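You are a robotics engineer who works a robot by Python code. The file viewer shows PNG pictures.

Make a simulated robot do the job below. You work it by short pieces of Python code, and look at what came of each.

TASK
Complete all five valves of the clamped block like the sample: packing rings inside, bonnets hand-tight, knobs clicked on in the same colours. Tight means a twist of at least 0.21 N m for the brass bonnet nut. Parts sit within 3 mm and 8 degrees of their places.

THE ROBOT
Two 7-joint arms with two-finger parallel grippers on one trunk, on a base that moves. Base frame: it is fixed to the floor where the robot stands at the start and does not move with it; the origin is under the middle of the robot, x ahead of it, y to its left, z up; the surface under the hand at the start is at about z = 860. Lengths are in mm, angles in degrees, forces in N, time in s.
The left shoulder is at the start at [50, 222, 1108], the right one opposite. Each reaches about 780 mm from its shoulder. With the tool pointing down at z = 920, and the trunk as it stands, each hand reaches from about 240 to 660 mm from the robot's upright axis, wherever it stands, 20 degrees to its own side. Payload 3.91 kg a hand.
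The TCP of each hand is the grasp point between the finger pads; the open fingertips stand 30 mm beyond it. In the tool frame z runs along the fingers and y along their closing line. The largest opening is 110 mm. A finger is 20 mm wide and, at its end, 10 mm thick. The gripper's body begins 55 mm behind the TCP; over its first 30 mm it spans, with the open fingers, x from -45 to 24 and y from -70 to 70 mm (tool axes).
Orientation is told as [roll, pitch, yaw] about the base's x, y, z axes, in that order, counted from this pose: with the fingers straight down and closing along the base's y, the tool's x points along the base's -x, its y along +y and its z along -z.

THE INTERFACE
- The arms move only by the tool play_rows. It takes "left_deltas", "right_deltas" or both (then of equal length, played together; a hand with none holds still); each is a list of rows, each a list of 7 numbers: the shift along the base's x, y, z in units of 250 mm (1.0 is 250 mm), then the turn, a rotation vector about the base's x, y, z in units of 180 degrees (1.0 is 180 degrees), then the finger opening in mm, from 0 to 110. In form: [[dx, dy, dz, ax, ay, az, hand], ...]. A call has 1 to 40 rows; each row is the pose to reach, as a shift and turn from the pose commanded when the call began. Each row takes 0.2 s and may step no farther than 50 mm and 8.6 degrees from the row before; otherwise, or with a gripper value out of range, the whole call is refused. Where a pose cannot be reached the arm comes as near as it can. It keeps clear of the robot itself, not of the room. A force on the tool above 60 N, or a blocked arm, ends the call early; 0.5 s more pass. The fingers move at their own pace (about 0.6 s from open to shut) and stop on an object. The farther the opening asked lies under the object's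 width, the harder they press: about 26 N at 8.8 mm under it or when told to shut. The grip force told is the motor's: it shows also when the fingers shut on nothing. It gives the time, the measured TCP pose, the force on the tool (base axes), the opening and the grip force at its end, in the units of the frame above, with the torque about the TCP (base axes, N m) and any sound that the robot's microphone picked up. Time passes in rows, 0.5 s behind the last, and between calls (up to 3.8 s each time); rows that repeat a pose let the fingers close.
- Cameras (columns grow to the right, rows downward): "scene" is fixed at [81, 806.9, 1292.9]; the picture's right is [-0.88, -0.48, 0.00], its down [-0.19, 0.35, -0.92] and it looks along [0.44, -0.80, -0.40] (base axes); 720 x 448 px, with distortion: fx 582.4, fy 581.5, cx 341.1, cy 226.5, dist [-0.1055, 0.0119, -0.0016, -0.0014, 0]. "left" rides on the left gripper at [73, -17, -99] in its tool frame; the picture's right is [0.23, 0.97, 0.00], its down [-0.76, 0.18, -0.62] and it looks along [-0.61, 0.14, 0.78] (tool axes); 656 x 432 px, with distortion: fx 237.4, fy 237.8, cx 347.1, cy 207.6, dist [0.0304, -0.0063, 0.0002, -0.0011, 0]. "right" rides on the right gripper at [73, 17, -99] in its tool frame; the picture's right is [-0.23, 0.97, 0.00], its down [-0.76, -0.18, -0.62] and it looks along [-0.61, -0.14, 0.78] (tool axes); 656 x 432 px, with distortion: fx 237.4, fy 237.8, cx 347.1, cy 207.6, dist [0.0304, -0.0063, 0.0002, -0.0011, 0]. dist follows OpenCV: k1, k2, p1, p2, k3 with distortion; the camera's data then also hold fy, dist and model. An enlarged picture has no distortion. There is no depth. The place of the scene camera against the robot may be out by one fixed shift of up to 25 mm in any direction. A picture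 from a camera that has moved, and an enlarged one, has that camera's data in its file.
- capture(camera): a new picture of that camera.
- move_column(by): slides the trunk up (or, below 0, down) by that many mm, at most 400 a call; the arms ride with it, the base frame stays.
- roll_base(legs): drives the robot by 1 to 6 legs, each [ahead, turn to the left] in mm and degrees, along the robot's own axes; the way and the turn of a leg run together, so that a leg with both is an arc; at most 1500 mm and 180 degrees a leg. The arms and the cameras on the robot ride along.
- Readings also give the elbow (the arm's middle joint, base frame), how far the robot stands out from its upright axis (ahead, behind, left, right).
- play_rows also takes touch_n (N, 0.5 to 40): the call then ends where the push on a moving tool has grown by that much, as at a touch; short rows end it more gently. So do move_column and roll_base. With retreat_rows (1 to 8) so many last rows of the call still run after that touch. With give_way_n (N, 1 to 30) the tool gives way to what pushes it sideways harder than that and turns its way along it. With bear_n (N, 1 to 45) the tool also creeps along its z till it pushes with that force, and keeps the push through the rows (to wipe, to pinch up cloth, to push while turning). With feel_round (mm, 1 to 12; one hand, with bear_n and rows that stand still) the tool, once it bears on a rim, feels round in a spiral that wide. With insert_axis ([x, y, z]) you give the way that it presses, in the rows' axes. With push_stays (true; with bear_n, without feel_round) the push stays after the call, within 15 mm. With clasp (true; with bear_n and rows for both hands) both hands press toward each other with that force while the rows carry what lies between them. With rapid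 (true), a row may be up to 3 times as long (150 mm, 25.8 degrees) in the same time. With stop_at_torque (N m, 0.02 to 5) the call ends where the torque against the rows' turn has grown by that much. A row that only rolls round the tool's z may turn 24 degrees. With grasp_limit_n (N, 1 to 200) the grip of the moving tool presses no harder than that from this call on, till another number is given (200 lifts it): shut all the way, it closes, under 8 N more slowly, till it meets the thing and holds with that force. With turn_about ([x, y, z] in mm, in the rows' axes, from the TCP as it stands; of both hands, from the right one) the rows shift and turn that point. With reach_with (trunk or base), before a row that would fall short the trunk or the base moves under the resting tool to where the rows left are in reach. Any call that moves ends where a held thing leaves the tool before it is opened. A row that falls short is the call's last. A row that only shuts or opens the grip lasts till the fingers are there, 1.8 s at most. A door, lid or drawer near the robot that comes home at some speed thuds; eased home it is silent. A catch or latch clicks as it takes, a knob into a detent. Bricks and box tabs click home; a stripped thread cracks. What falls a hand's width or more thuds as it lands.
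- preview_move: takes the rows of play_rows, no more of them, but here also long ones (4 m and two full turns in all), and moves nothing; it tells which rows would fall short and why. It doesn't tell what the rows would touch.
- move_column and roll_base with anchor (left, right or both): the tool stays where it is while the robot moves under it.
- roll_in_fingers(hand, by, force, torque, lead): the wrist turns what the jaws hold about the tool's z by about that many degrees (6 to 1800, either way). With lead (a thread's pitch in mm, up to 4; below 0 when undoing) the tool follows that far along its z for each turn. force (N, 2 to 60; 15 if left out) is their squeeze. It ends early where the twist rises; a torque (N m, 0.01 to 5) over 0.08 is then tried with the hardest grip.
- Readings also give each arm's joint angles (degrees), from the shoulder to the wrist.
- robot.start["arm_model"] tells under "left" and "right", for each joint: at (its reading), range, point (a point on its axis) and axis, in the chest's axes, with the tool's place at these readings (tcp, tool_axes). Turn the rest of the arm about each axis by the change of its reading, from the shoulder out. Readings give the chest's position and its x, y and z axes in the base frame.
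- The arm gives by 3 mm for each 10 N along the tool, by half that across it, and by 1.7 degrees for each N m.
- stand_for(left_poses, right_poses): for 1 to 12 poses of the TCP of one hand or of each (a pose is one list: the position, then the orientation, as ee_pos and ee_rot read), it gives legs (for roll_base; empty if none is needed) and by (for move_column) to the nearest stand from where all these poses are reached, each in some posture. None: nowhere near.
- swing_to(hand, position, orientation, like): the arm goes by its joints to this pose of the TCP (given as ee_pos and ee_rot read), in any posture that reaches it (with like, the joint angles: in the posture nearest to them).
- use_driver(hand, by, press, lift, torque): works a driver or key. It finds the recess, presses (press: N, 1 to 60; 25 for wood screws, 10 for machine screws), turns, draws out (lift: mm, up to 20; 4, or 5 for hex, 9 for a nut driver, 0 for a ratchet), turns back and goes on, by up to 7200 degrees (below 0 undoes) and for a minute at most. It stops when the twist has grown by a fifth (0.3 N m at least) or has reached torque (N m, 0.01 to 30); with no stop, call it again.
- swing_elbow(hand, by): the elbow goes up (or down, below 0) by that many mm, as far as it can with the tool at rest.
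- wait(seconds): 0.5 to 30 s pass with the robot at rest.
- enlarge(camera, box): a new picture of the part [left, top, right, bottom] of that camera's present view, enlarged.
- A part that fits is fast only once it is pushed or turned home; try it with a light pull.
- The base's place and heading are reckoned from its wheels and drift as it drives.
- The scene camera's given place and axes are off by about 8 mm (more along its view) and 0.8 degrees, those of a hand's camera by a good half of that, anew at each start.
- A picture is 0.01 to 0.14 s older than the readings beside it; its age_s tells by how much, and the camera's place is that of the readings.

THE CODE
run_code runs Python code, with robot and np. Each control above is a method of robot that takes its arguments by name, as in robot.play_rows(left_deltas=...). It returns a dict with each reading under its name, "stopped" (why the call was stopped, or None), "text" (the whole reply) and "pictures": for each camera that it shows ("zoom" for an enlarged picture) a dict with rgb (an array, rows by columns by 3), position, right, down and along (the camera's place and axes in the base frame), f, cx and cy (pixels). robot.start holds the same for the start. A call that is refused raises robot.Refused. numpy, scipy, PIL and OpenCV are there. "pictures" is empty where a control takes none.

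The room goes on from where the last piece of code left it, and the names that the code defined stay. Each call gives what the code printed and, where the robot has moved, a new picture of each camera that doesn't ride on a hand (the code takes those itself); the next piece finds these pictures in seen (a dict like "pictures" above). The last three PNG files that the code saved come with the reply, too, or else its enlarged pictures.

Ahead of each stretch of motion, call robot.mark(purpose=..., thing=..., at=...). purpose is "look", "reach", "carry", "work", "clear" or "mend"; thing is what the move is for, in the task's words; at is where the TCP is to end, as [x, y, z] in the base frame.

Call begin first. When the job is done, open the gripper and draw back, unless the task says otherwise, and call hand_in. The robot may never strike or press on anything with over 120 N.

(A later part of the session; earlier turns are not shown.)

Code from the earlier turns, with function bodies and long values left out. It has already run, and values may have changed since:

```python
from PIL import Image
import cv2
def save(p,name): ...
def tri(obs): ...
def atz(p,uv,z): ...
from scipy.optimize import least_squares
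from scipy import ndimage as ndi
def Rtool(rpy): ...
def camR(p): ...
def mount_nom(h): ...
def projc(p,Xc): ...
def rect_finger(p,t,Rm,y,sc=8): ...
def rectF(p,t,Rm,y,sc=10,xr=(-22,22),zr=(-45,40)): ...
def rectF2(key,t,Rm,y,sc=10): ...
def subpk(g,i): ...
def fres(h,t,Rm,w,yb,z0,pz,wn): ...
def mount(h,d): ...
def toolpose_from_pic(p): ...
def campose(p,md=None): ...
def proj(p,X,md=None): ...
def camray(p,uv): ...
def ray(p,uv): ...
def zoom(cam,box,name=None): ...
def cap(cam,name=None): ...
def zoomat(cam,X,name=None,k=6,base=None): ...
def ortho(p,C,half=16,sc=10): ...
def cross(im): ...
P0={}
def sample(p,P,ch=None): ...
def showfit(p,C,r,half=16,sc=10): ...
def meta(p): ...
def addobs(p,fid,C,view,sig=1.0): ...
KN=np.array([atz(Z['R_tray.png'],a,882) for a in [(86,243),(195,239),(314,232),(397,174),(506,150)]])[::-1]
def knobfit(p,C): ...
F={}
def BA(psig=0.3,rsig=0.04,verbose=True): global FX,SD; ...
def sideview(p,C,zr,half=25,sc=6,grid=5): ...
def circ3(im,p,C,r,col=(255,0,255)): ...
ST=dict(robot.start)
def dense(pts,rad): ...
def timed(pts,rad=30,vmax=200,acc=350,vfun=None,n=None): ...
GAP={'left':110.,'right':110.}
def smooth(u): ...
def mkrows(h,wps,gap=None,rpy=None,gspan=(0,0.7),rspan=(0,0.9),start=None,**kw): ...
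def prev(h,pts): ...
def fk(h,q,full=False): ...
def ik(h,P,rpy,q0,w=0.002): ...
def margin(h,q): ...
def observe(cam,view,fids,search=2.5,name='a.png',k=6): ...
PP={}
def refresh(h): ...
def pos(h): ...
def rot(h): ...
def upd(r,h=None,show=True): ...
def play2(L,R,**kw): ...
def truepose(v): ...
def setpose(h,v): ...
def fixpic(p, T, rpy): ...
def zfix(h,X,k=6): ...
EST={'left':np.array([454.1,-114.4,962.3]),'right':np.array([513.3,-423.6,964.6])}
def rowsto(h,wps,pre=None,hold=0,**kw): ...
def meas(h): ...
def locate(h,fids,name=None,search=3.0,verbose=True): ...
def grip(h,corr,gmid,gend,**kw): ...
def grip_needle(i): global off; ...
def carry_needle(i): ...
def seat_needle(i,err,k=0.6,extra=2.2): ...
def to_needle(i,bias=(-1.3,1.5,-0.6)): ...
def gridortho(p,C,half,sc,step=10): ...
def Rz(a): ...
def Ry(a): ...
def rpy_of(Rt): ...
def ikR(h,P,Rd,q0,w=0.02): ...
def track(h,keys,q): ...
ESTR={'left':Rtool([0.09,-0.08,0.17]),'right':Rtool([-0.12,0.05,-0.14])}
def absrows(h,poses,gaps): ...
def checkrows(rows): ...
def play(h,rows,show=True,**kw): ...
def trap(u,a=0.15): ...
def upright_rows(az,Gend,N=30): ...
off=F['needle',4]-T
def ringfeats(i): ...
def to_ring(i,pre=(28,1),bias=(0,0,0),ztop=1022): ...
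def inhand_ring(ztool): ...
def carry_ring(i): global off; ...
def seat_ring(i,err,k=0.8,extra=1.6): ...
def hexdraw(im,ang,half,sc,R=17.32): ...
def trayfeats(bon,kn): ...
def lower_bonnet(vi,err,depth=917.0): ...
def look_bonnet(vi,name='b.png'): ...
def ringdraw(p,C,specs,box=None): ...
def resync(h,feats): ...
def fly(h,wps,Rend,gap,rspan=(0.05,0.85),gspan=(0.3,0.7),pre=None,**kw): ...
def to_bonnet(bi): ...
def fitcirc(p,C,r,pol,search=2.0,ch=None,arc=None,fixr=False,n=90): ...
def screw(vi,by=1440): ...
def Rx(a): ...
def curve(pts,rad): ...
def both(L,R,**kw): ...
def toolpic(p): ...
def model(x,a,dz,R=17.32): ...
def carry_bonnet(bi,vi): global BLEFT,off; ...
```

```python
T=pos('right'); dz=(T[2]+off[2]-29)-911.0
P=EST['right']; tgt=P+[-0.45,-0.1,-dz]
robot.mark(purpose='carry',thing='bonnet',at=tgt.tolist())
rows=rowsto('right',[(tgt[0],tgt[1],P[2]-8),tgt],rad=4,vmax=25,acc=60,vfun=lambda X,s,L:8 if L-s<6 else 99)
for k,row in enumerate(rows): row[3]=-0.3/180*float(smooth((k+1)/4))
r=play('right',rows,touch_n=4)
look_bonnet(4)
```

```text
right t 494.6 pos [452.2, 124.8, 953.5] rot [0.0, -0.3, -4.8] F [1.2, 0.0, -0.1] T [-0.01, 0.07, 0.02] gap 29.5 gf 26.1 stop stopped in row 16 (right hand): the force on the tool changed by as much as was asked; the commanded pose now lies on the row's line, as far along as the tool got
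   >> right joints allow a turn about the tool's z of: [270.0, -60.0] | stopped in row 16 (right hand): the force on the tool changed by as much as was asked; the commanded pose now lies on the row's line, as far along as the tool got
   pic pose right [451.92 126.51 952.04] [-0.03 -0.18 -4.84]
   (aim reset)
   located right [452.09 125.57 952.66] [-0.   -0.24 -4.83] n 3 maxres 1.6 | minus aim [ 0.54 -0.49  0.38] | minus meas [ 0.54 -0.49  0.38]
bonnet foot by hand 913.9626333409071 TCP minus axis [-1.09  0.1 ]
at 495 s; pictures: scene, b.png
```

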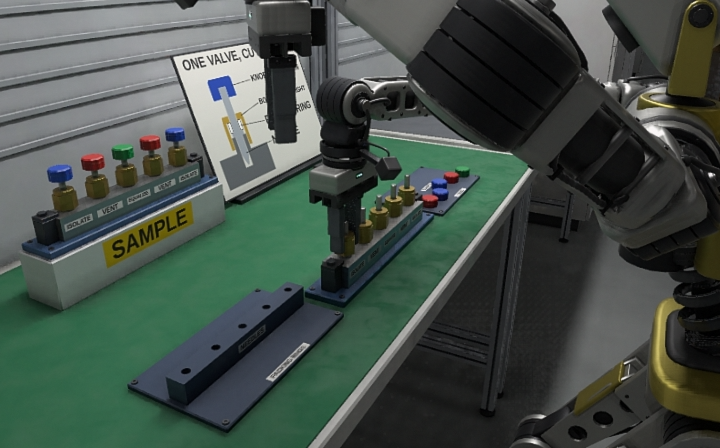

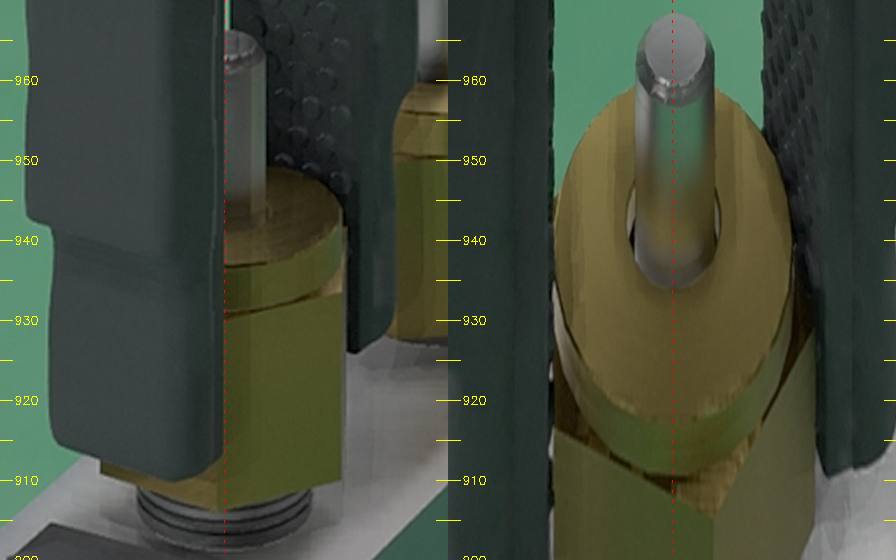

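```python
robot.mark(purpose='work',thing='bonnet',at=[F['boss',4][0],F['boss',4][1],953])
play('right',[[0,0,0,0,0,0,35.],[1.1/250,-0.1/250,0.4/250,0,0,0,35.]])
r=screw(4)
```

```text
right t 495.6 pos [453.9, 126.1, 952.9] rot [-0.1, -0.3, -4.8] F [-0.2, 0.1, -0.9] T [-0.04, -0.01, 0.0] gap 34.5 gf 0.0 stop None
   >> right joints allow a turn about the tool's z of: [270.0, -60.0]
   pic pose right [453.28 125.84 952.39] [-0.01 -0.15 -4.77]
right t 561.6 pos [454.2, 125.7, 949.5] rot [0.0, -0.2, -144.9] F [-0.5, 0.0, -0.2] T [0.02, -0.03, 0.02] gap 45.9 gf 0.0 stop the twist at the wrist rose to the torque asked for
   >> left_mean force: [0.2, 0.04, -0.44] | right_mean force: [-0.05, 0.15, 0.07] | fingers rolled: 1076.0 | strokes: 8 | stopped: the twist at the wrist rose to the torque asked for
   pic pose right [453.2  124.76 947.89] [  -0.     -0.23 -144.85]
[96.1, -12.7, -91.6, 56.8, -83.3, 90.9, 34.4]
at 562 s; pictures: scene, b.png, a.png
```

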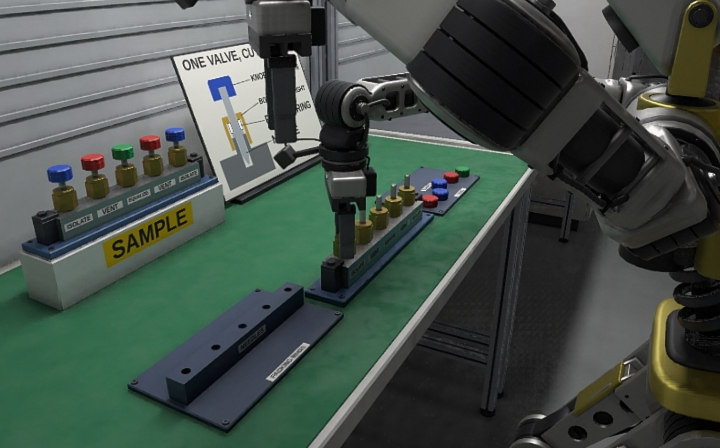

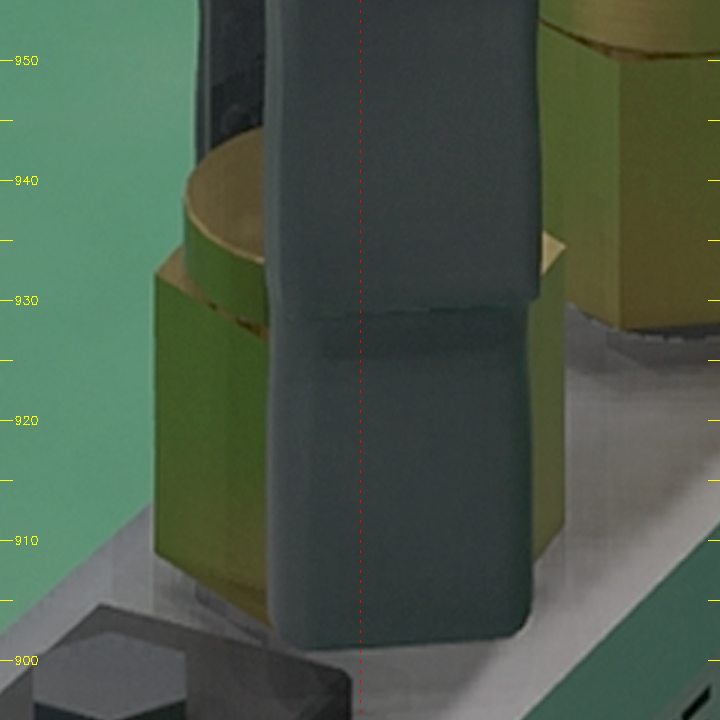

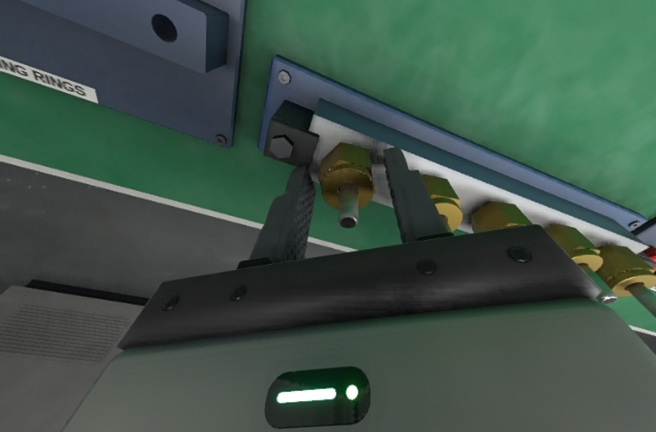

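```python
def lobes(p,C):
    im=ortho(p,C,half=20,sc=8).astype(float); h=im.shape[0]//2
    c0=np.median(im[h-30:h+30,h-30:h+30].reshape(-1,3),0)
    m=np.linalg.norm(cv2.GaussianBlur(im,(0,0),1)-c0,axis=-1)<0.12*np.linalg.norm(c0)
    lab,n=ndi.label(m); m=ndi.binary_fill_holes(lab==lab[h,h]); cy,cx=ndi.center_of_mass(m); yy,xx=np.nonzero(m); rr=np.hypot(yy-cy,xx-cx)/8; k=rr>13
    z=np.exp(12j*np.arctan2(xx-cx,yy-cy)[k]).sum(); return round(np.degrees(np.angle(z))/12,1),round(abs(z)/64,1)
for j in range(5):
    pp=P0['right','knob',j]; C,r,_=knobfit(pp,KN[j]+[1,-1,0]); print(j,lobes(pp,C))
EST['right']=meas('right'); ESTR['right']=Rtool(ST['right_ee_rot']); GAP['right']=45.9
ZK=900.0
def to_knob(ki,yaw,gap=44,pre=None,ztop=1020,bias=(0,0,0)):
    P=EST['right']; g=np.r_[F['knob',ki][:2],ZK]+bias
    rows=fly('right',[(P[0],P[1],ztop),(g[0],g[1],ztop-5),g],Rtool([0,0,yaw]),gap,pre=pre,rspan=(0.15,0.85),rad=[(min(24,ztop-P[2]-4),35),(50,65)],vfun=lambda X,s,L:50 if L-s<18 else 999)
    robot.mark(purpose='reach',thing='knob',at=g.tolist())
    play('right',rows)
    return see_knob(ki)
KLEFT=[0,1,2,3,4]
def knobcentre(h,C):
    """centre of a knob's top face, from the outline of its flat top"""
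    p=zfix(h,C,k=4.5); C2,r,ph=knobfit(p,C); return p,C2,r
def see_knob(ki):
    T=locate('right',[('knob',j) for j in KLEFT]); p,C2,r=knobcentre('right',F['knob',ki])
    print('knob rel',C2-T,round(r,2),'lobes',lobes(p,C2),ST['right_joint angles']); Image.fromarray(showfit(p,C2,r,half=35,sc=8)).save('b.png'); save(PP['right'][2],'a.png')
    return C2-T
d=to_knob(0,-75,bias=(0.5,-0.5,0.3))
```

```text
0 (np.float64(-14.8), np.float64(0.3))
1 (np.float64(8.9), np.float64(0.1))
2 (np.float64(-11.3), np.float64(0.3))
3 (np.float64(1.9), np.float64(0.4))
4 (np.float64(7.2), np.float64(0.5))
right t 565.8 pos [447.2, -226.8, 900.3] rot [0.2, 0.1, -74.8] F [0.8, -0.6, -0.1] T [-0.03, -0.01, 0.0] gap 44.3 gf 0.1 stop None
   >> right joints allow a turn about the tool's z of: [220.0, -110.0]
   pic pose right [ 447.12 -225.47  899.33] [  0.22   0.08 -74.84]
   skip ('knob', 0) 13.67 0
   skip ('knob', 1) 14.08 0
   skip ('knob', 2) 12.68 0
   skip ('knob', 3) 26.67 0
   skip ('knob', 4) 27.08 0
   located right [ 446.66 -225.73  899.32] [  0.21   0.09 -74.82] n 0 maxres None | minus aim [-0.75  0.22 -0.98] | minus meas [0. 0. 0.]
knob rel [  0.91  -0.84 -15.1 ] 13.66 lobes (np.float64(-12.8), np.float64(3.7)) [86.3, 51.0, -88.0, 102.7, -92.5, 89.5, -53.4]
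at 566 s; pictures: scene, b.png, a.png
```

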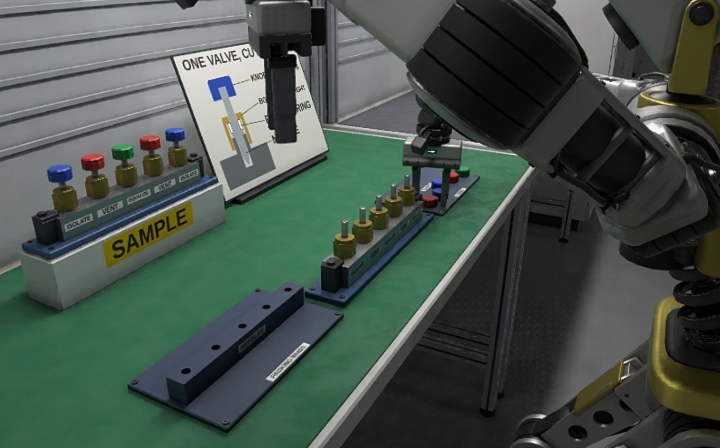

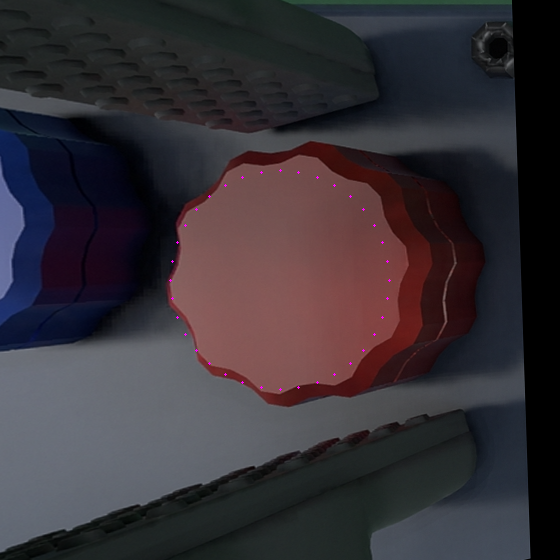

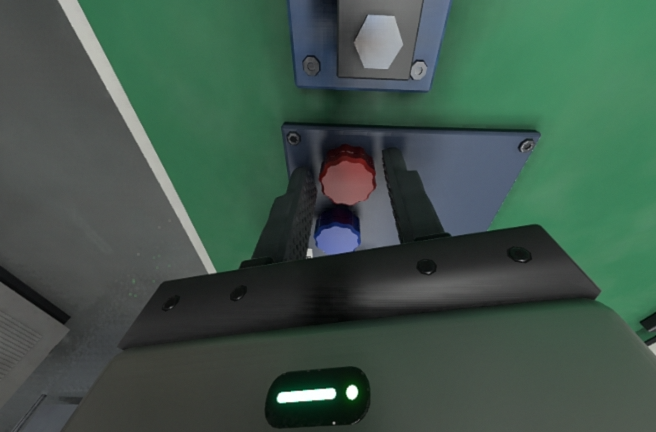

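```python
def knobedge(p,C,n=None):
    C=np.array(C,float); th=np.linspace(0,2*np.pi,240,endpoint=False); Uv=np.stack([np.cos(th),np.sin(th),0*th],-1)
    for lo,hi in ((11.5,17.5),(13.0,16.0),(13.3,15.7)):
        rs=np.arange(lo,hi,0.04); P=C+Uv[:,None,:]*rs[None,:,None]
        ch=[sample(p,P,c) for c in ((1,0,0),(0,1,0),(0,0,1))]
        g=np.sqrt(sum(np.gradient(ndi.gaussian_filter1d(c,3,axis=1),axis=1)**2 for c in ch)); g[:,:4]=0; g[:,-4:]=0
        rr=[]
        for k in range(len(th)):
            thr=0.45*g[k].max(); i=int(np.argmax(g[k]>thr))
            while i<len(rs)-2 and g[k,i+1]>g[k,i]: i+=1
            rr.append(rs[i])
        rr=np.array(rr); best=None
        for nn in ([n] if n else (10,11,12,13)):
            A=np.c_[np.ones_like(th),np.cos(th),np.sin(th),np.cos(nn*th),np.sin(nn*th)]
            s=least_squares(lambda x:A@x-rr,[14.5,0,0,0,0],loss='cauchy',f_scale=0.15)
            if best is None or s.cost<best[0].cost: best=(s,nn)
        s,nn=best; C[:2]+=s.x[1:3]
    return C,s.x[0],np.degrees(np.arctan2(s.x[4],s.x[3]))/nn,nn,np.hypot(*s.x[3:]),np.median(np.abs(s.fun))
p=zfix('right',F['knob',0],k=4.5); o=knobedge(p,F['knob',0]); print(o); T=pos('right'); print('rel',o[0]-T)
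Image.fromarray(showfit(p,o[0],o[1],half=25,sc=10)).save('b.png')
for j in range(5): print(j,knobedge(P0['right','knob',j],KN[j]+[1.5,-1.5,0]))
```

```text
(array([ 446.87, -225.42,  884.21]), np.float64(14.446158691420308), np.float64(-9.07536289771776), 10, np.float64(0.5947173334956246), np.float64(0.04260037070521783))
rel [  0.22   0.31 -15.1 ]
0 (array([ 448.28, -226.81,  882.  ]), np.float64(14.533977747339694), np.float64(-9.012071297129147), 10, np.float64(0.5980495652578772), np.float64(0.04803189810124131))
1 (array([ 448.2 , -279.13,  882.  ]), np.float64(14.541591163806785), np.float64(-9.107223816282785), 10, np.float64(0.5979068299962411), np.float64(0.047777142416894236))
2 (array([ 466.41, -330.96,  882.  ]), np.float64(14.544638923703117), np.float64(-11.094143855986193), 10, np.float64(0.5899425813951186), np.float64(0.05794585524998297))
3 (array([ 457.23, -390.36,  882.  ]), np.float64(14.553709447018754), np.float64(-6.437395898283507), 10, np.float64(0.5939436722352017), np.float64(0.05120639578771691))
4 (array([ 447.25, -442.86,  882.  ]), np.float64(14.538526872495138), np.float64(-5.040600462568708), 10, np.float64(0.598231964854139), np.float64(0.051144182319588616))
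at 566 s; pictures: b.png
```

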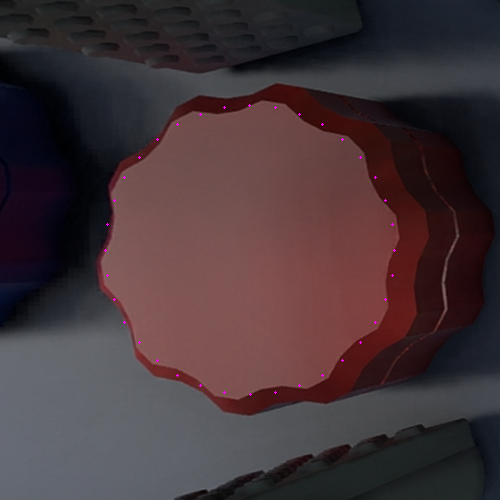

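```python
def knobfit(p,C):
    C2,r,ph,nn,amp,e=knobedge(p,C,10)
    return C2,(r if (e<0.1 and abs(amp-0.6)<0.12) else 0.),ph
def carry_knob(ki,vi,d,dyaw=0,yaw=-8,bias=(0,0)):
    global off
    robot.mark(purpose='reach',thing='knob',at=[F['knob',ki][0],F['knob',ki][1],ZK])
    c=[d[0]*0.7/250,d[1]*0.7/250,0,0,0,dyaw/180]
    play('right',[c+[38.],c+[0.]])
    assert 29<ST['right_finger_gap']<35
    KLEFT.remove(ki); T=locate('right',[('knob',j) for j in KLEFT]); p,C2,r=knobcentre('right',F['knob',ki]); ot=Rtool(PP['right'][1]).T@(C2-T); print('knob in tool',ot,r)
    Rend=Rtool([0,0,yaw]); off=Rend@ot
    P=EST['right']; tgt=np.r_[F['stem',vi][:2]-off[:2]+bias,964.3+6+16.7-off[2]]
    robot.mark(purpose='carry',thing='knob',at=[tgt[0],tgt[1],986])
    y0=P[1]; ym=max(tgt[1]-95,-215)
    if tgt[1]-y0>260 and tgt[1]>-20: wps=[(P[0],y0,945),(515,-150 if y0<-260 else y0+60,970),(515,ym,1000),(tgt[0],tgt[1],1022),tgt]; rad=[(20,30),(40,40),(50,50),(35,16)]
    else: wps=[(P[0],y0,950),(495,ym,1005),(tgt[0],tgt[1],1022),tgt]; rad=[(24,30),(50,45),(35,16)]
    r=play('right',fly('right',wps,Rend,0,rspan=(0.2,0.85),rad=rad,vmax=125,acc=200))
    assert r['stopped'] is None
    return check_knob(vi)
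DONE=[]
def check_knob(vi):
    T=locate('right',[('stem',j) for j in range(5) if j!=vi and j not in DONE]+[('hole',0),('hole',1),('hole',2)]+[('knob',j) for j in KLEFT]+[('set',j) for j in []])
    C=T+Rtool(PP['right'][1])@np.array([0,0,-off[2]]); p,C2,r2=knobcentre('right',C)
    err=C2[:2]-F['stem',vi][:2]; print('knob seen',C2-T,round(r2,2),'minus stem',err)
    pl=zfix('right',F['stem',vi]+[0,0,5],k=3); ps=zoomat('scene',F['stem',vi]+[0,0,5])
    Image.fromarray(np.hstack([sideview(ps,F['stem',vi],(925,1000),half=25,sc=8),sideview(pl,F['stem',vi],(925,1000),half=25,sc=8),showfit(p,C2,r2,half=30,sc=10)])).save('b.png')
    return err
err=carry_knob(0,3,(0.22,0.31),dyaw=-6)
```

```text
right t 566.8 pos [447.5, -226.6, 900.3] rot [0.2, 0.0, -80.7] F [-0.8, 0.2, 0.2] T [-0.02, 0.02, 0.02] gap 32.8 gf 25.6 stop None
   >> right joints allow a turn about the tool's z of: [220.0, -120.0]
   pic pose right [ 447.17 -226.43  900.34] [  0.16   0.01 -80.64]
   skip ('knob', 2) 0.0 0
   skip ('knob', 3) 0.0 0
   skip ('knob', 4) 0.0 0
   located right [ 446.74 -225.48  899.11] [  0.18   0.01 -80.67] n 1 maxres 0.3 | minus aim [-0.82  0.26 -1.19] | minus meas [-0.09  0.63 -0.71]
knob in tool [ 0.23 -0.01 14.9 ] 14.42399438509684
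right t 571.4 pos [453.5, 64.4, 1001.5] rot [0.1, 0.0, -7.5] F [0.3, 1.0, -0.1] T [0.01, -0.02, 0.01] gap 32.8 gf 25.6 stop None
   >> right joints allow a turn about the tool's z of: [270.0, -70.0]
   pic pose right [ 453.25   65.74 1002.15] [ 0.19 -0.08 -7.48]
   located right [ 452.66   66.46 1001.73] [ 0.19 -0.05 -7.53] n 8 maxres 2.0 | minus aim [-0.67  0.95 -0.17] | minus meas [-0.21  0.99  0.4 ]
knob seen [ -0.22   0.08 -14.9 ] 14.42 minus stem [-0.66  1.01]
at 571 s; pictures: scene, b.png
```

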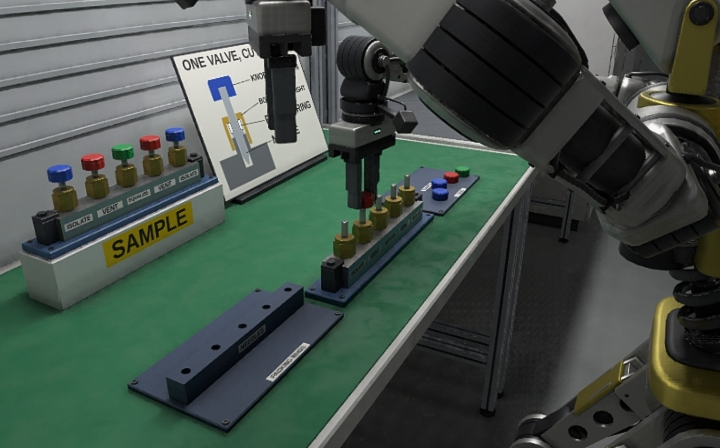

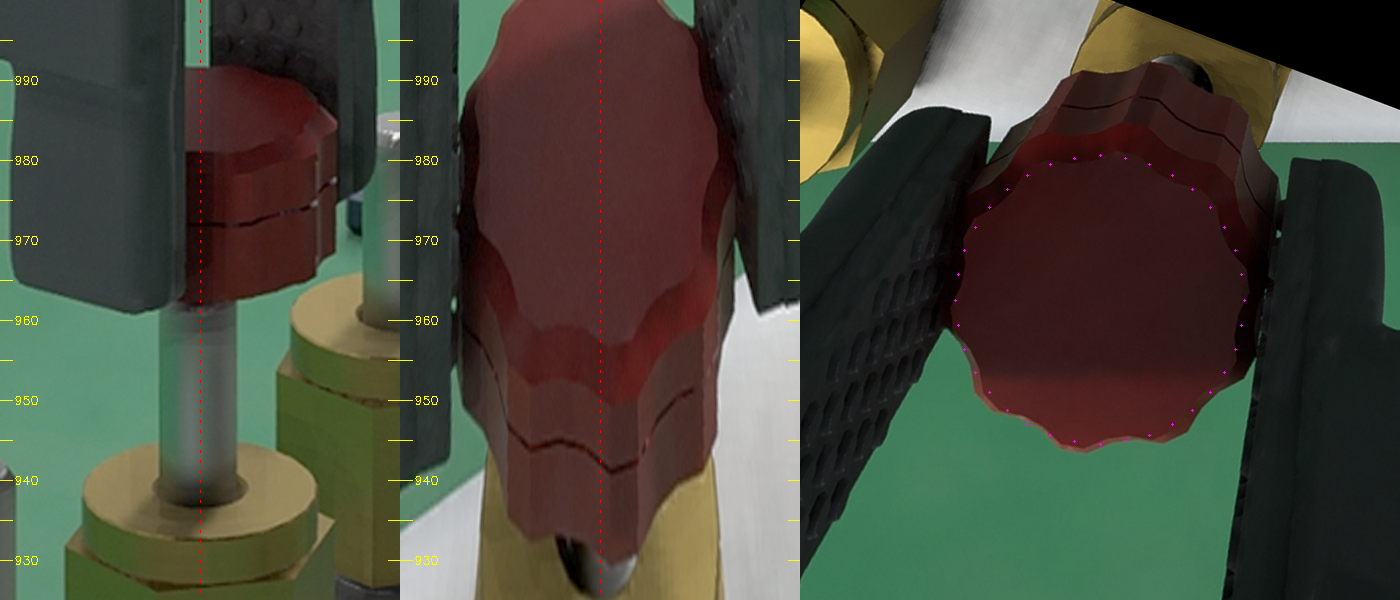

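```python
def knob_view(vi,name='b.png'):
    ps=zoomat('scene',F['stem',vi]); pl=zfix('right',F['stem',vi],k=3)
    Image.fromarray(np.hstack([sideview(ps,F['stem',vi],(925,990),half=25,sc=10),sideview(pl,F['stem',vi],(925,990),half=25,sc=10)])).save(name)
def knob_z(vi):
    T=locate('right',[('stem',j) for j in range(5) if j!=vi and j not in DONE]+[('hole',0),('hole',1)]+[('knob',j) for j in KLEFT],verbose=False); print('knob top by hand',round(T[2]+off[2],2),'TCP-axis',T[:2]-F['stem',vi][:2]); return T[2]+off[2]
P=EST['right']; tgt=P+[0.95,-0.45,-17.5]
robot.mark(purpose='carry',thing='knob',at=tgt.tolist())
r=play('right',rowsto('right',[(tgt[0],tgt[1],P[2]-3),tgt],rad=2,vmax=10,acc=40),touch_n=6)
knob_z(3); knob_view(3)
```

```text
right t 574.6 pos [453.5, 65.1, 986.7] rot [0.1, 0.0, -7.5] F [0.2, 1.0, 0.3] T [0.0, 0.03, -0.01] gap 32.8 gf 25.7 stop stopped in row 11 (right hand): the force on the tool changed by as much as was asked; the commanded pose now lies on the row's line, as far along as the tool got
   >> right joints allow a turn about the tool's z of: [270.0, -70.0] | heard: snap | stopped in row 11 (right hand): the force on the tool changed by as much as was asked; the commanded pose now lies on the row's line, as far along as the tool got
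   pic pose right [453.79  64.84 987.4 ] [ 0.2   0.04 -7.6 ]
   (aim reset)
knob top by hand 972.37 TCP-axis [0.21 0.41]
at 575 s; pictures: scene, b.png
```

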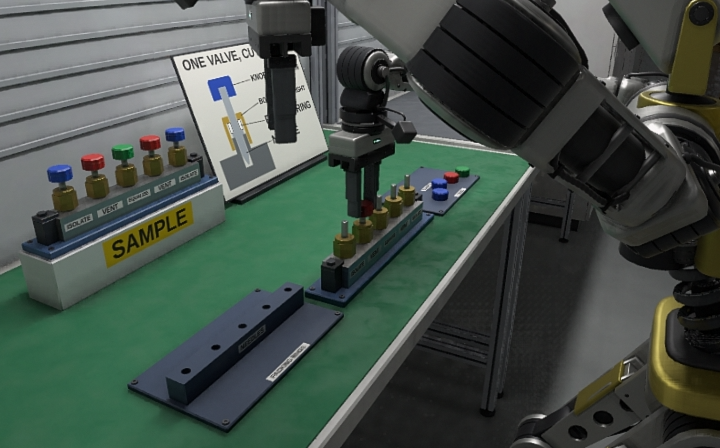

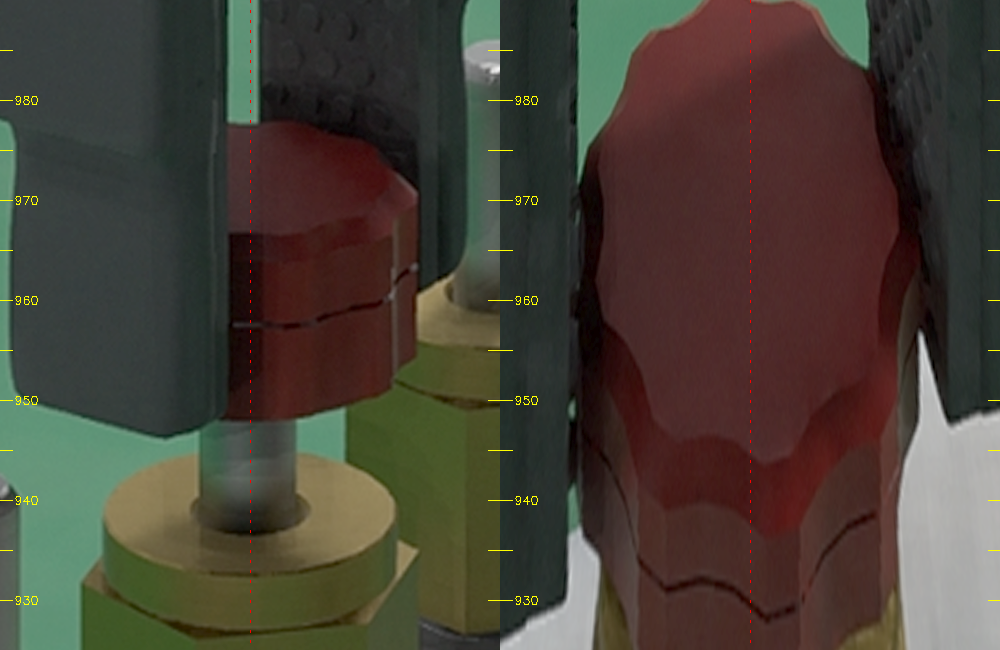

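```python
def zrows(h,dzs): return [[0,0,dz/250,0,0,0,float(GAP[h])] for dz in dzs]
robot.mark(purpose='work',thing='knob',at=(EST['right']-[0,0,2]).tolist())
r=play('right',zrows('right',[-1.5,-3,-4.2,-4.2,-4.2]),touch_n=22)
knob_z(3); knob_view(3,'a.png')
```

```text
right t 575.7 pos [453.5, 65.1, 986.7] rot [0.2, 0.0, -7.5] F [0.6, 2.5, 8.6] T [-0.08, 0.05, -0.03] gap 32.8 gf 25.6 stop None
   >> left_mean force: [-0.13, 0.16, 0.14] | right_mean force: [-0.08, 1.71, 8.3] | right joints allow a turn about the tool's z of: [270.0, -70.0]
   pic pose right [453.81  64.79 987.37] [ 0.28  0.04 -7.6 ]
knob top by hand 972.37 TCP-axis [0.21 0.35]
at 576 s; pictures: scene, a.png
```

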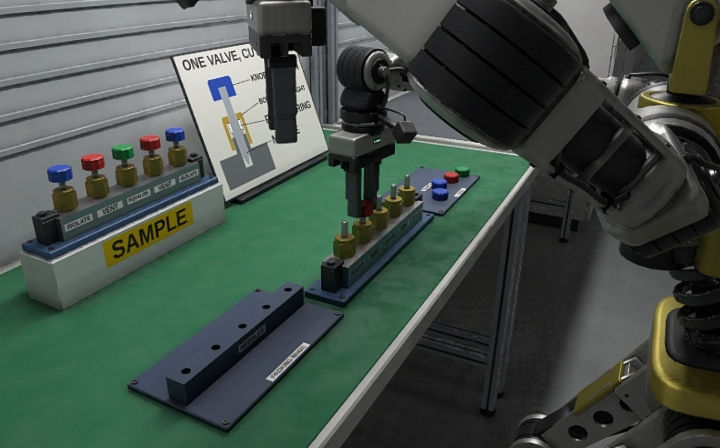

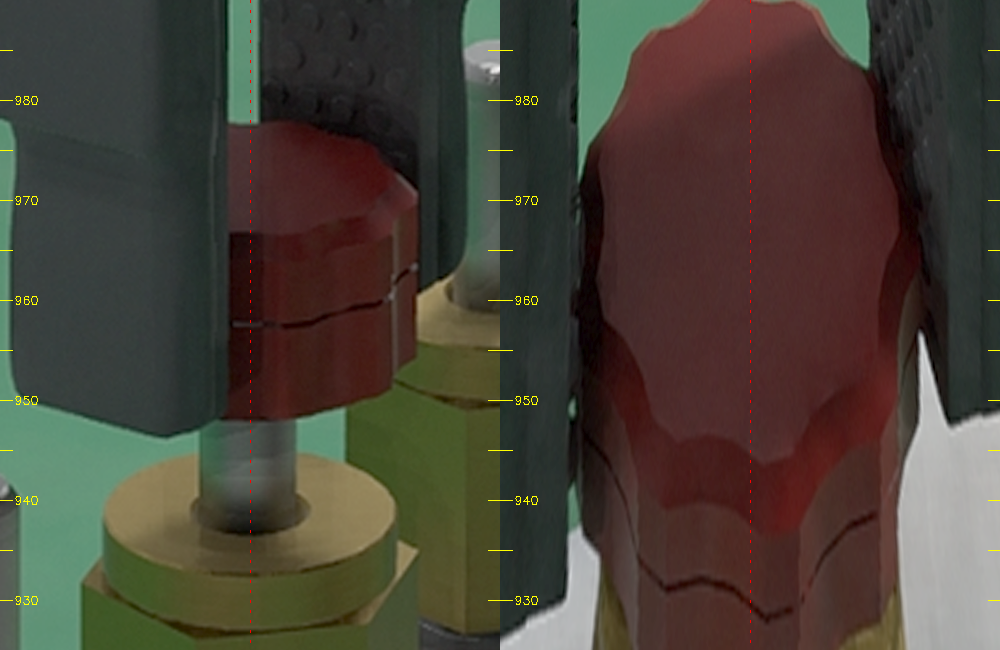

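```python
robot.mark(purpose='work',thing='knob',at=(EST['right']+[0,0,6.5]).tolist())
r=play('right',zrows('right',[3,5.5,7,7,7]))
knob_z(3); knob_view(3,'a.png')
```

```text
right t 576.8 pos [453.6, 65.1, 986.7] rot [0.1, 0.1, -7.4] F [-1.2, 3.3, -6.1] T [0.08, -0.03, -0.01] gap 32.8 gf 25.5 stop None
   >> left_mean force: [0.19, 0.37, 0.3] | right_mean force: [-1.33, 3.03, -5.92] | right joints allow a turn about the tool's z of: [270.0, -70.0]
   pic pose right [453.91  64.73 987.34] [ 0.22  0.15 -7.58]
knob top by hand 972.38 TCP-axis [0.28 0.37]
at 577 s; pictures: scene, a.png
```

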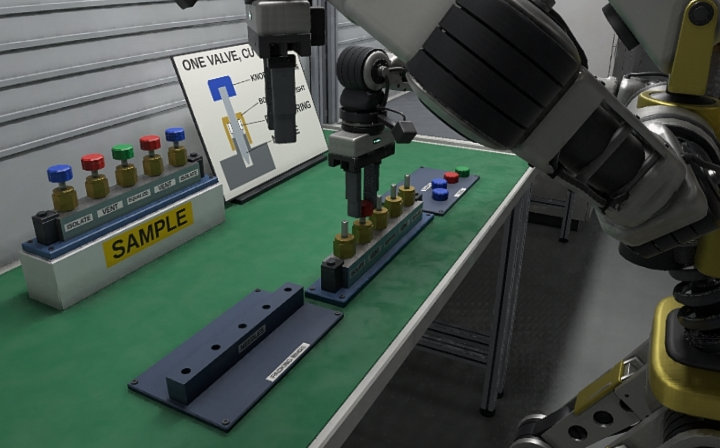

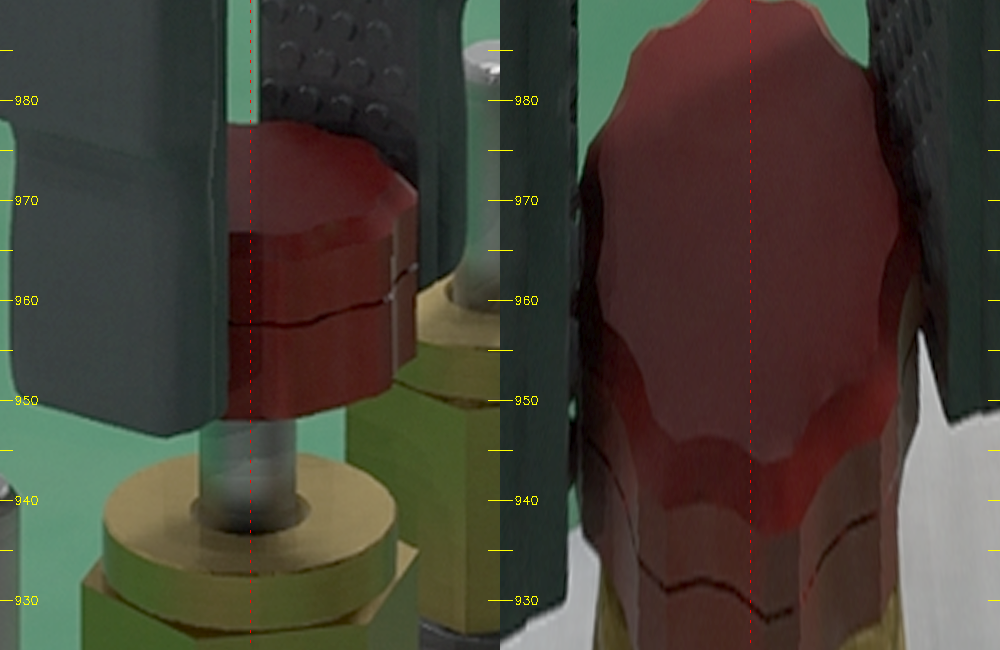

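```python
DONE.append(3); PH={}
for j in KLEFT:
    o=knobedge(zfix('right',F['knob',j],k=6),F['knob',j],10); print(j,o[0]-F['knob',j],np.round(o[1:],2)); PH[j]=o[2]
def pickyaw(j):
    y=(PH[j]+18)%36-18
    return y if y<5 else y-36 if y>14 else y
print({j:pickyaw(j) for j in KLEFT})
yw=pickyaw(1)
d=to_knob(1,yw,pre=(44,1),ztop=1030,bias=(0.5,-0.3,0.5))
```

```text
1 [ 0.09 -0.18  0.  ] [ 14.45 -11.95  10.     0.6    0.05]
2 [-0.05  0.07  0.  ] [ 14.46 -10.72  10.     0.6    0.05]
3 [0.18 0.09 0.  ] [14.18 -6.34 10.    0.66  0.17]
4 [0. 0. 0.] [13.3   7.16 10.    0.    0.  ]
{1: np.float64(-11.94613100757146), 2: np.float64(-10.720815884725038), 3: np.float64(-6.340604644552414), 4: np.float64(7.160177863485206)}
right t 581.7 pos [442.0, -273.1, 901.4] rot [0.2, 0.0, -12.1] F [-0.4, -0.7, -0.2] T [0.01, 0.0, 0.02] gap 44.2 gf 0.0 stop None
   >> right joints allow a turn about the tool's z of: [290.0, -50.0]
   pic pose right [ 442.73 -272.91  900.95] [  0.25  -0.02 -11.93]
   skip ('knob', 2) 0.0 0
   located right [ 441.62 -272.52  901.12] [  0.17  -0.02 -11.97] n 3 maxres 1.1 | minus aim [0.12 1.04 0.62] | minus meas [-0.24  0.08  0.45]
knob rel [ -0.44  -0.81 -16.91] 14.43 lobes (np.float64(-4.1), np.float64(7.9)) [85.2, 57.9, -86.4, 103.0, -92.5, 89.9, -123.0]
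at 582 s; pictures: scene, b.png, a.png
```

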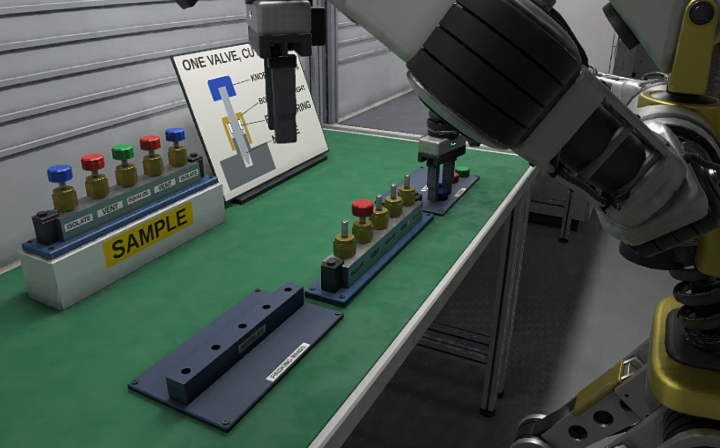

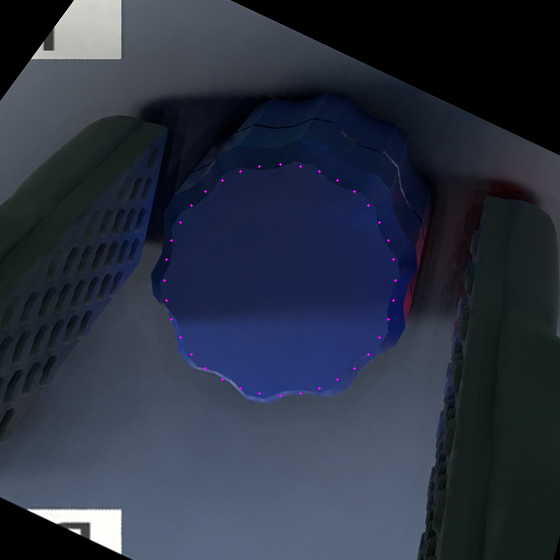

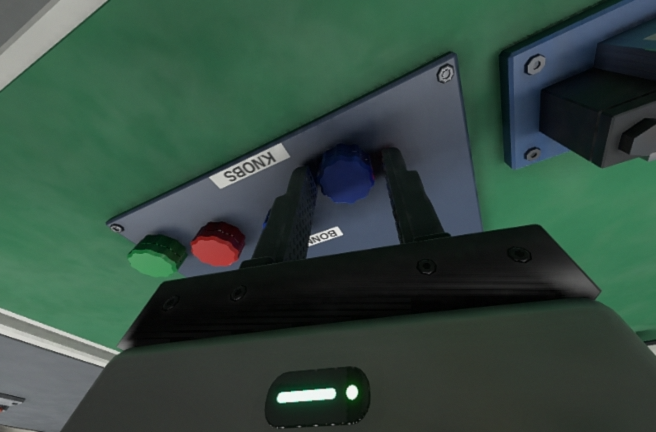

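```python
def knob_path(P,tgt):
    y0=P[1]; ym=tgt[1]-90
    if ym>-150: return [(P[0],y0,945),(515,min(-165,ym-60),972),(515,ym,1008),(tgt[0],tgt[1],1027),tgt],[(20,30),(40,40),(45,45),(30,20)]
    return [(P[0],y0,950),(tgt[0]+10,ym,1008),(tgt[0],tgt[1],1022),tgt],[(24,30),(45,40),(30,16)]
def clearance(P,wps,rad,vi):
    D=dense([P]+list(wps),rad); out=[]
    for j in range(5):
        top=972.5 if j in DONE else 964.4
        m=np.hypot(*(D[:,:2]-F['stem',j][:2]).T)<(50 if j in DONE else 45)
        out.append(round(float((D[m,2]-33.5-top).min()),1) if m.any() else None)
    return out
def carry_knob(ki,vi,d,yaw,bias=(0,0)):
    global off
    robot.mark(purpose='reach',thing='knob',at=[F['knob',ki][0],F['knob',ki][1],ZK])
    c=[d[0]*0.7/250,d[1]*0.7/250,0,0,0,0]
    play('right',[c+[38.],c+[0.]])
    assert 29<ST['right_finger_gap']<35
    KLEFT.remove(ki); T=locate('right',[('knob',j) for j in KLEFT],verbose=False); p,C2,r=knobcentre('right',F['knob',ki]); ot=Rtool(PP['right'][1]).T@(C2-T); print('knob in tool',ot,r)
    Rend=Rtool([0,0,yaw]); off=Rend@ot
    P=EST['right']; tgt=np.r_[F['stem',vi][:2]-off[:2]+bias,964.3+6+16.7-off[2]]
    wps,rad=knob_path(P,tgt); cl=clearance(P,wps,rad,vi); print('clearance',cl); assert all(c is None or c>8 for j,c in enumerate(cl) if j!=vi)
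    robot.mark(purpose='carry',thing='knob',at=[tgt[0],tgt[1],987])
    r=play('right',fly('right',wps,Rend,0,rspan=(0.2,0.85),rad=rad,vmax=125,acc=200))
    assert r['stopped'] is None
    return check_knob(vi)
P=EST['right']; tg=np.r_[F['stem',4][:2],1003.5]; print(clearance(P,*knob_path(P,tg),4))
err=carry_knob(1,4,d,yaw=-12)
```

```text
[None, None, None, 5.7, 5.6]
right t 582.5 pos [441.5, -272.8, 901.7] rot [0.2, 0.0, -12.1] F [-0.5, 0.0, -0.5] T [0.03, 0.01, -0.02] gap 32.8 gf 25.7 stop None
   >> right joints allow a turn about the tool's z of: [290.0, -50.0]
   pic pose right [ 442.98 -273.61  901.81] [  0.11  -0.04 -11.98]
knob in tool [-0.47 -0.09 17.06] 14.461573848323688
clearance [None, None, None, 5.6, 6.2]
Traceback (most recent call last):
  File "code100", line 28, in <module>
    err=carry_knob(1,4,d,yaw=-12)
  File "code100", line 22, in carry_knob
    wps,rad=knob_path(P,tgt); cl=clearance(P,wps,rad,vi); print('clearance',cl); assert all(c is None or c>8 for j,c in enumerate(cl) if j!=vi)
                                                                                        ~~~^^^^^^^^^^^^^^^^^^^^^^^^^^^^^^^^^^^^^^^^^^^^^^^^^^^^
AssertionError
at 583 s; pictures: scene, 1183_zoom.png, 1184_zoom.png, 1185_zoom.png
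```

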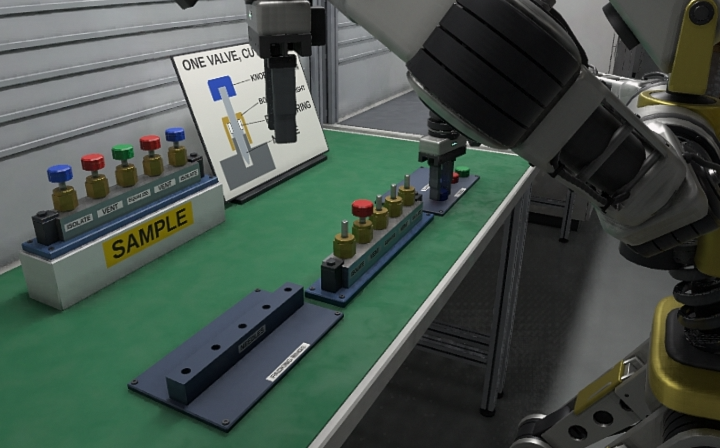

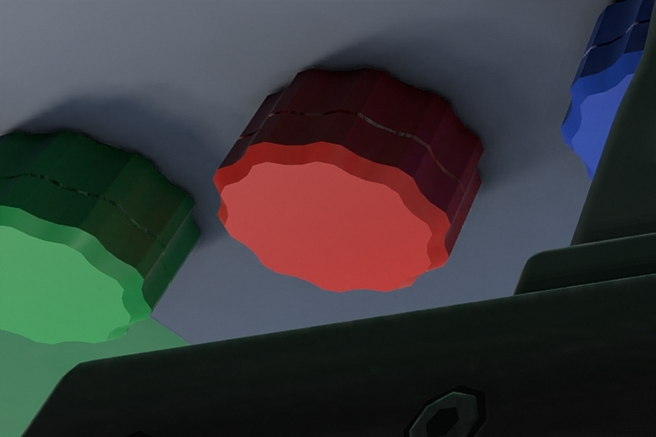

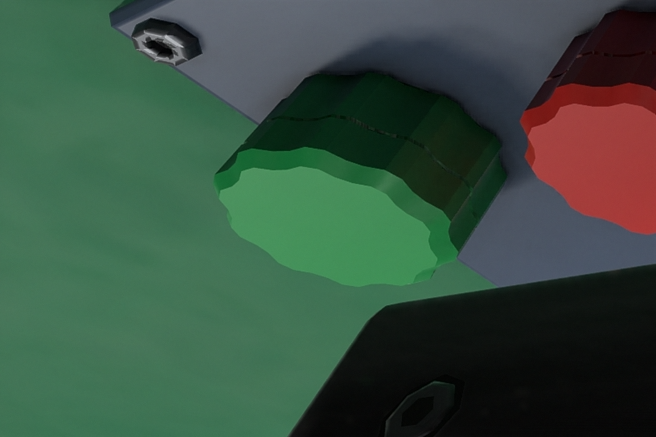

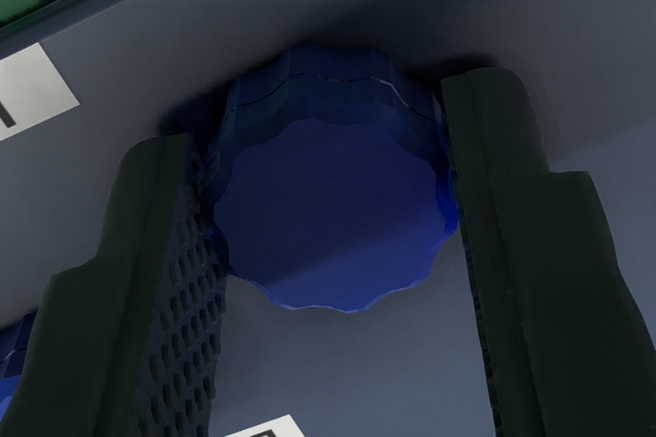

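```python
def knob_path(P,tgt):
    y0=P[1]; ym=tgt[1]-85
    if ym>-150: return [(P[0],y0,945),(515,min(-165,ym-60),975),(515,ym,1015),(tgt[0],tgt[1],1030),tgt],[(20,30),(40,40),(45,45),(30,22)]
    return [(P[0],y0,950),(tgt[0]+10,ym,1012),(tgt[0],tgt[1],1024),tgt],[(24,30),(45,40),(30,18)]
def fly_knob(vi,Rend,bias=(0,0)):
    P=EST['right']; tgt=np.r_[F['stem',vi][:2]-off[:2]+bias,964.3+6+16.7-off[2]]
    wps,rad=knob_path(P,tgt); cl=clearance(P,wps,rad,vi); print('clearance',cl); assert all(c is None or c>8 for j,c in enumerate(cl) if j!=vi)
    robot.mark(purpose='carry',thing='knob',at=[tgt[0],tgt[1],987])
    r=play('right',fly('right',wps,Rend,0,rspan=(0.2,0.85),rad=rad,vmax=125,acc=200))
    assert r['stopped'] is None
    return check_knob(vi)
def carry_knob(ki,vi,d,bias=(0,0)):
    global off
    robot.mark(purpose='reach',thing='knob',at=[F['knob',ki][0],F['knob',ki][1],ZK])
    c=[d[0]*0.7/250,d[1]*0.7/250,0,0,0,0]
    play('right',[c+[38.],c+[0.]])
    assert 29<ST['right_finger_gap']<35
    KLEFT.remove(ki); T=locate('right',[('knob',j) for j in KLEFT],verbose=False); p,C2,r=knobcentre('right',F['knob',ki]); off=C2-T; print('knob rel',off,r)
    return fly_knob(vi,ESTR['right'].copy(),bias)
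err=fly_knob(4,Rtool([0,0,-12]))
```

```text
clearance [None, None, None, 11.5, 6.2]
right t 587.8 pos [454.9, 126.7, 1004.1] rot [0.2, 0.0, -12.1] F [0.2, -0.2, -0.1] T [-0.01, -0.01, 0.02] gap 32.8 gf 25.8 stop None
   >> right joints allow a turn about the tool's z of: [270.0, -70.0]
   pic pose right [ 453.68  126.61 1003.37] [  0.12  -0.01 -11.9 ]
   located right [ 453.42  126.62 1003.59] [  0.16  -0.04 -11.95] n 7 maxres 2.3 | minus aim [ 0.68  0.96 -0.47] | minus meas [-0.37 -0.44  0.35]
knob seen [  0.47  -0.15 -17.06] 14.47 minus stem [0.71 0.99]
at 588 s; pictures: scene, b.png
```

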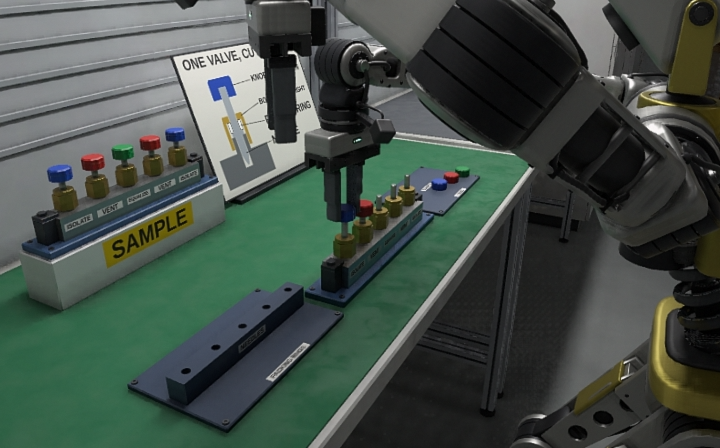

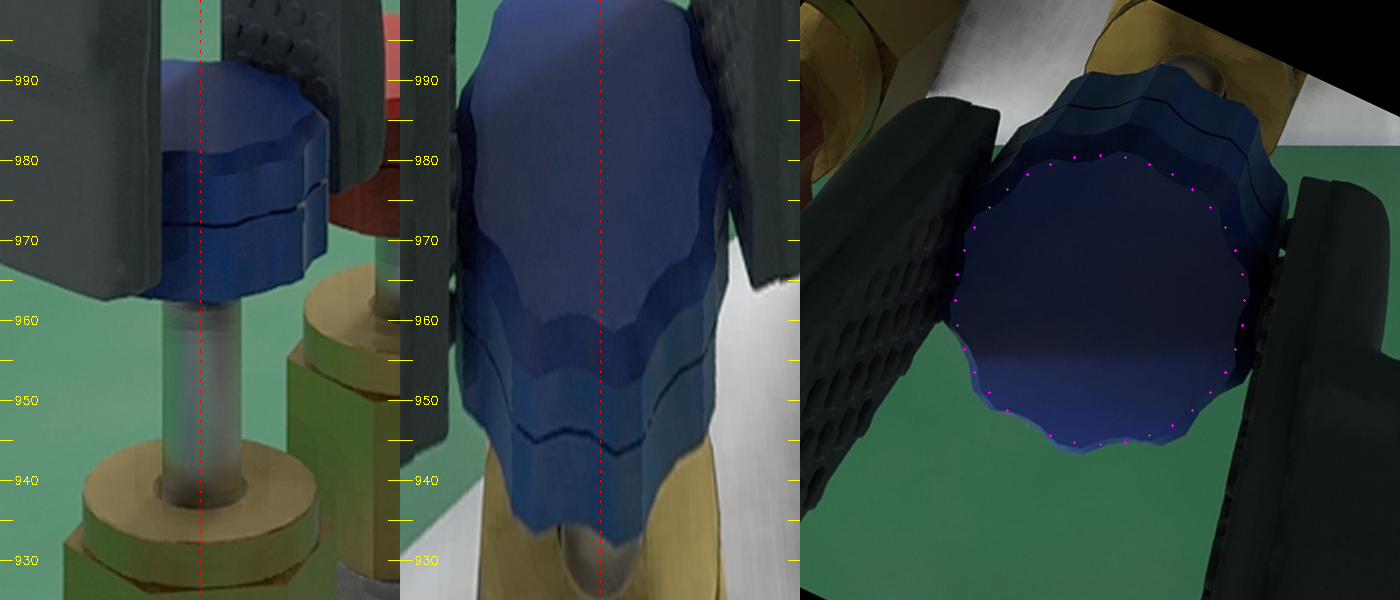

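```python
def press_knob(vi,corr):
    top=pos('right')[2]+off[2]; P=EST['right']; tgt=P+[corr[0],corr[1],-(top-972.4)-4.8]
    robot.mark(purpose='work',thing='knob',at=[tgt[0],tgt[1],tgt[2]+4.8])
    r=play('right',rowsto('right',[(tgt[0],tgt[1],P[2]-3),tgt],rad=2,vmax=12,acc=40,hold=2),touch_n=18)
    z1=knob_z(vi)
    if 'heard' not in r['text'] or abs(z1-972.4)>1.2: knob_view(vi); print('NOT HOME?'); return False
    fz=r.get('right_mean force',r['right_wrist_force'])[2]; up=max(fz,0)*0.5+2.8
    r=play('right',zrows('right',[up*0.45,up*0.8,up,up,up]))
    z2=knob_z(vi); knob_view(vi); ok=abs(z2-z1)<0.5 and r['right_mean force'][2]<-3
    if ok: DONE.append(vi)
    return ok
print(press_knob(4,(-0.75,-0.75)))
```

```text
right t 590.4 pos [453.4, 124.3, 989.8] rot [0.2, -0.1, -12.1] F [0.7, 0.6, 7.0] T [-0.04, 0.06, -0.01] gap 32.8 gf 26.2 stop None
   >> left_mean force: [0.26, 0.07, 0.41] | right_mean force: [0.72, 0.65, 7.75] | right joints allow a turn about the tool's z of: [270.0, -70.0] | heard: snap
   pic pose right [452.96 124.91 989.36] [  0.21  -0.02 -12.03]
knob top by hand 971.81 TCP-axis [-0.29 -0.32]
right t 591.5 pos [453.5, 124.3, 989.8] rot [0.2, 0.0, -12.1] F [-1.4, 2.4, -4.4] T [0.04, -0.02, 0.0] gap 32.8 gf 25.7 stop None
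   >> left_mean force: [-0.14, 0.12, 0.12] | right_mean force: [-1.45, 2.18, -4.66] | right joints allow a turn about the tool's z of: [270.0, -70.0]
   pic pose right [453.25 124.62 989.47] [  0.07   0.   -12.08]
knob top by hand 971.8 TCP-axis [-0.26 -0.23]
True
at 592 s; pictures: scene, b.png
```

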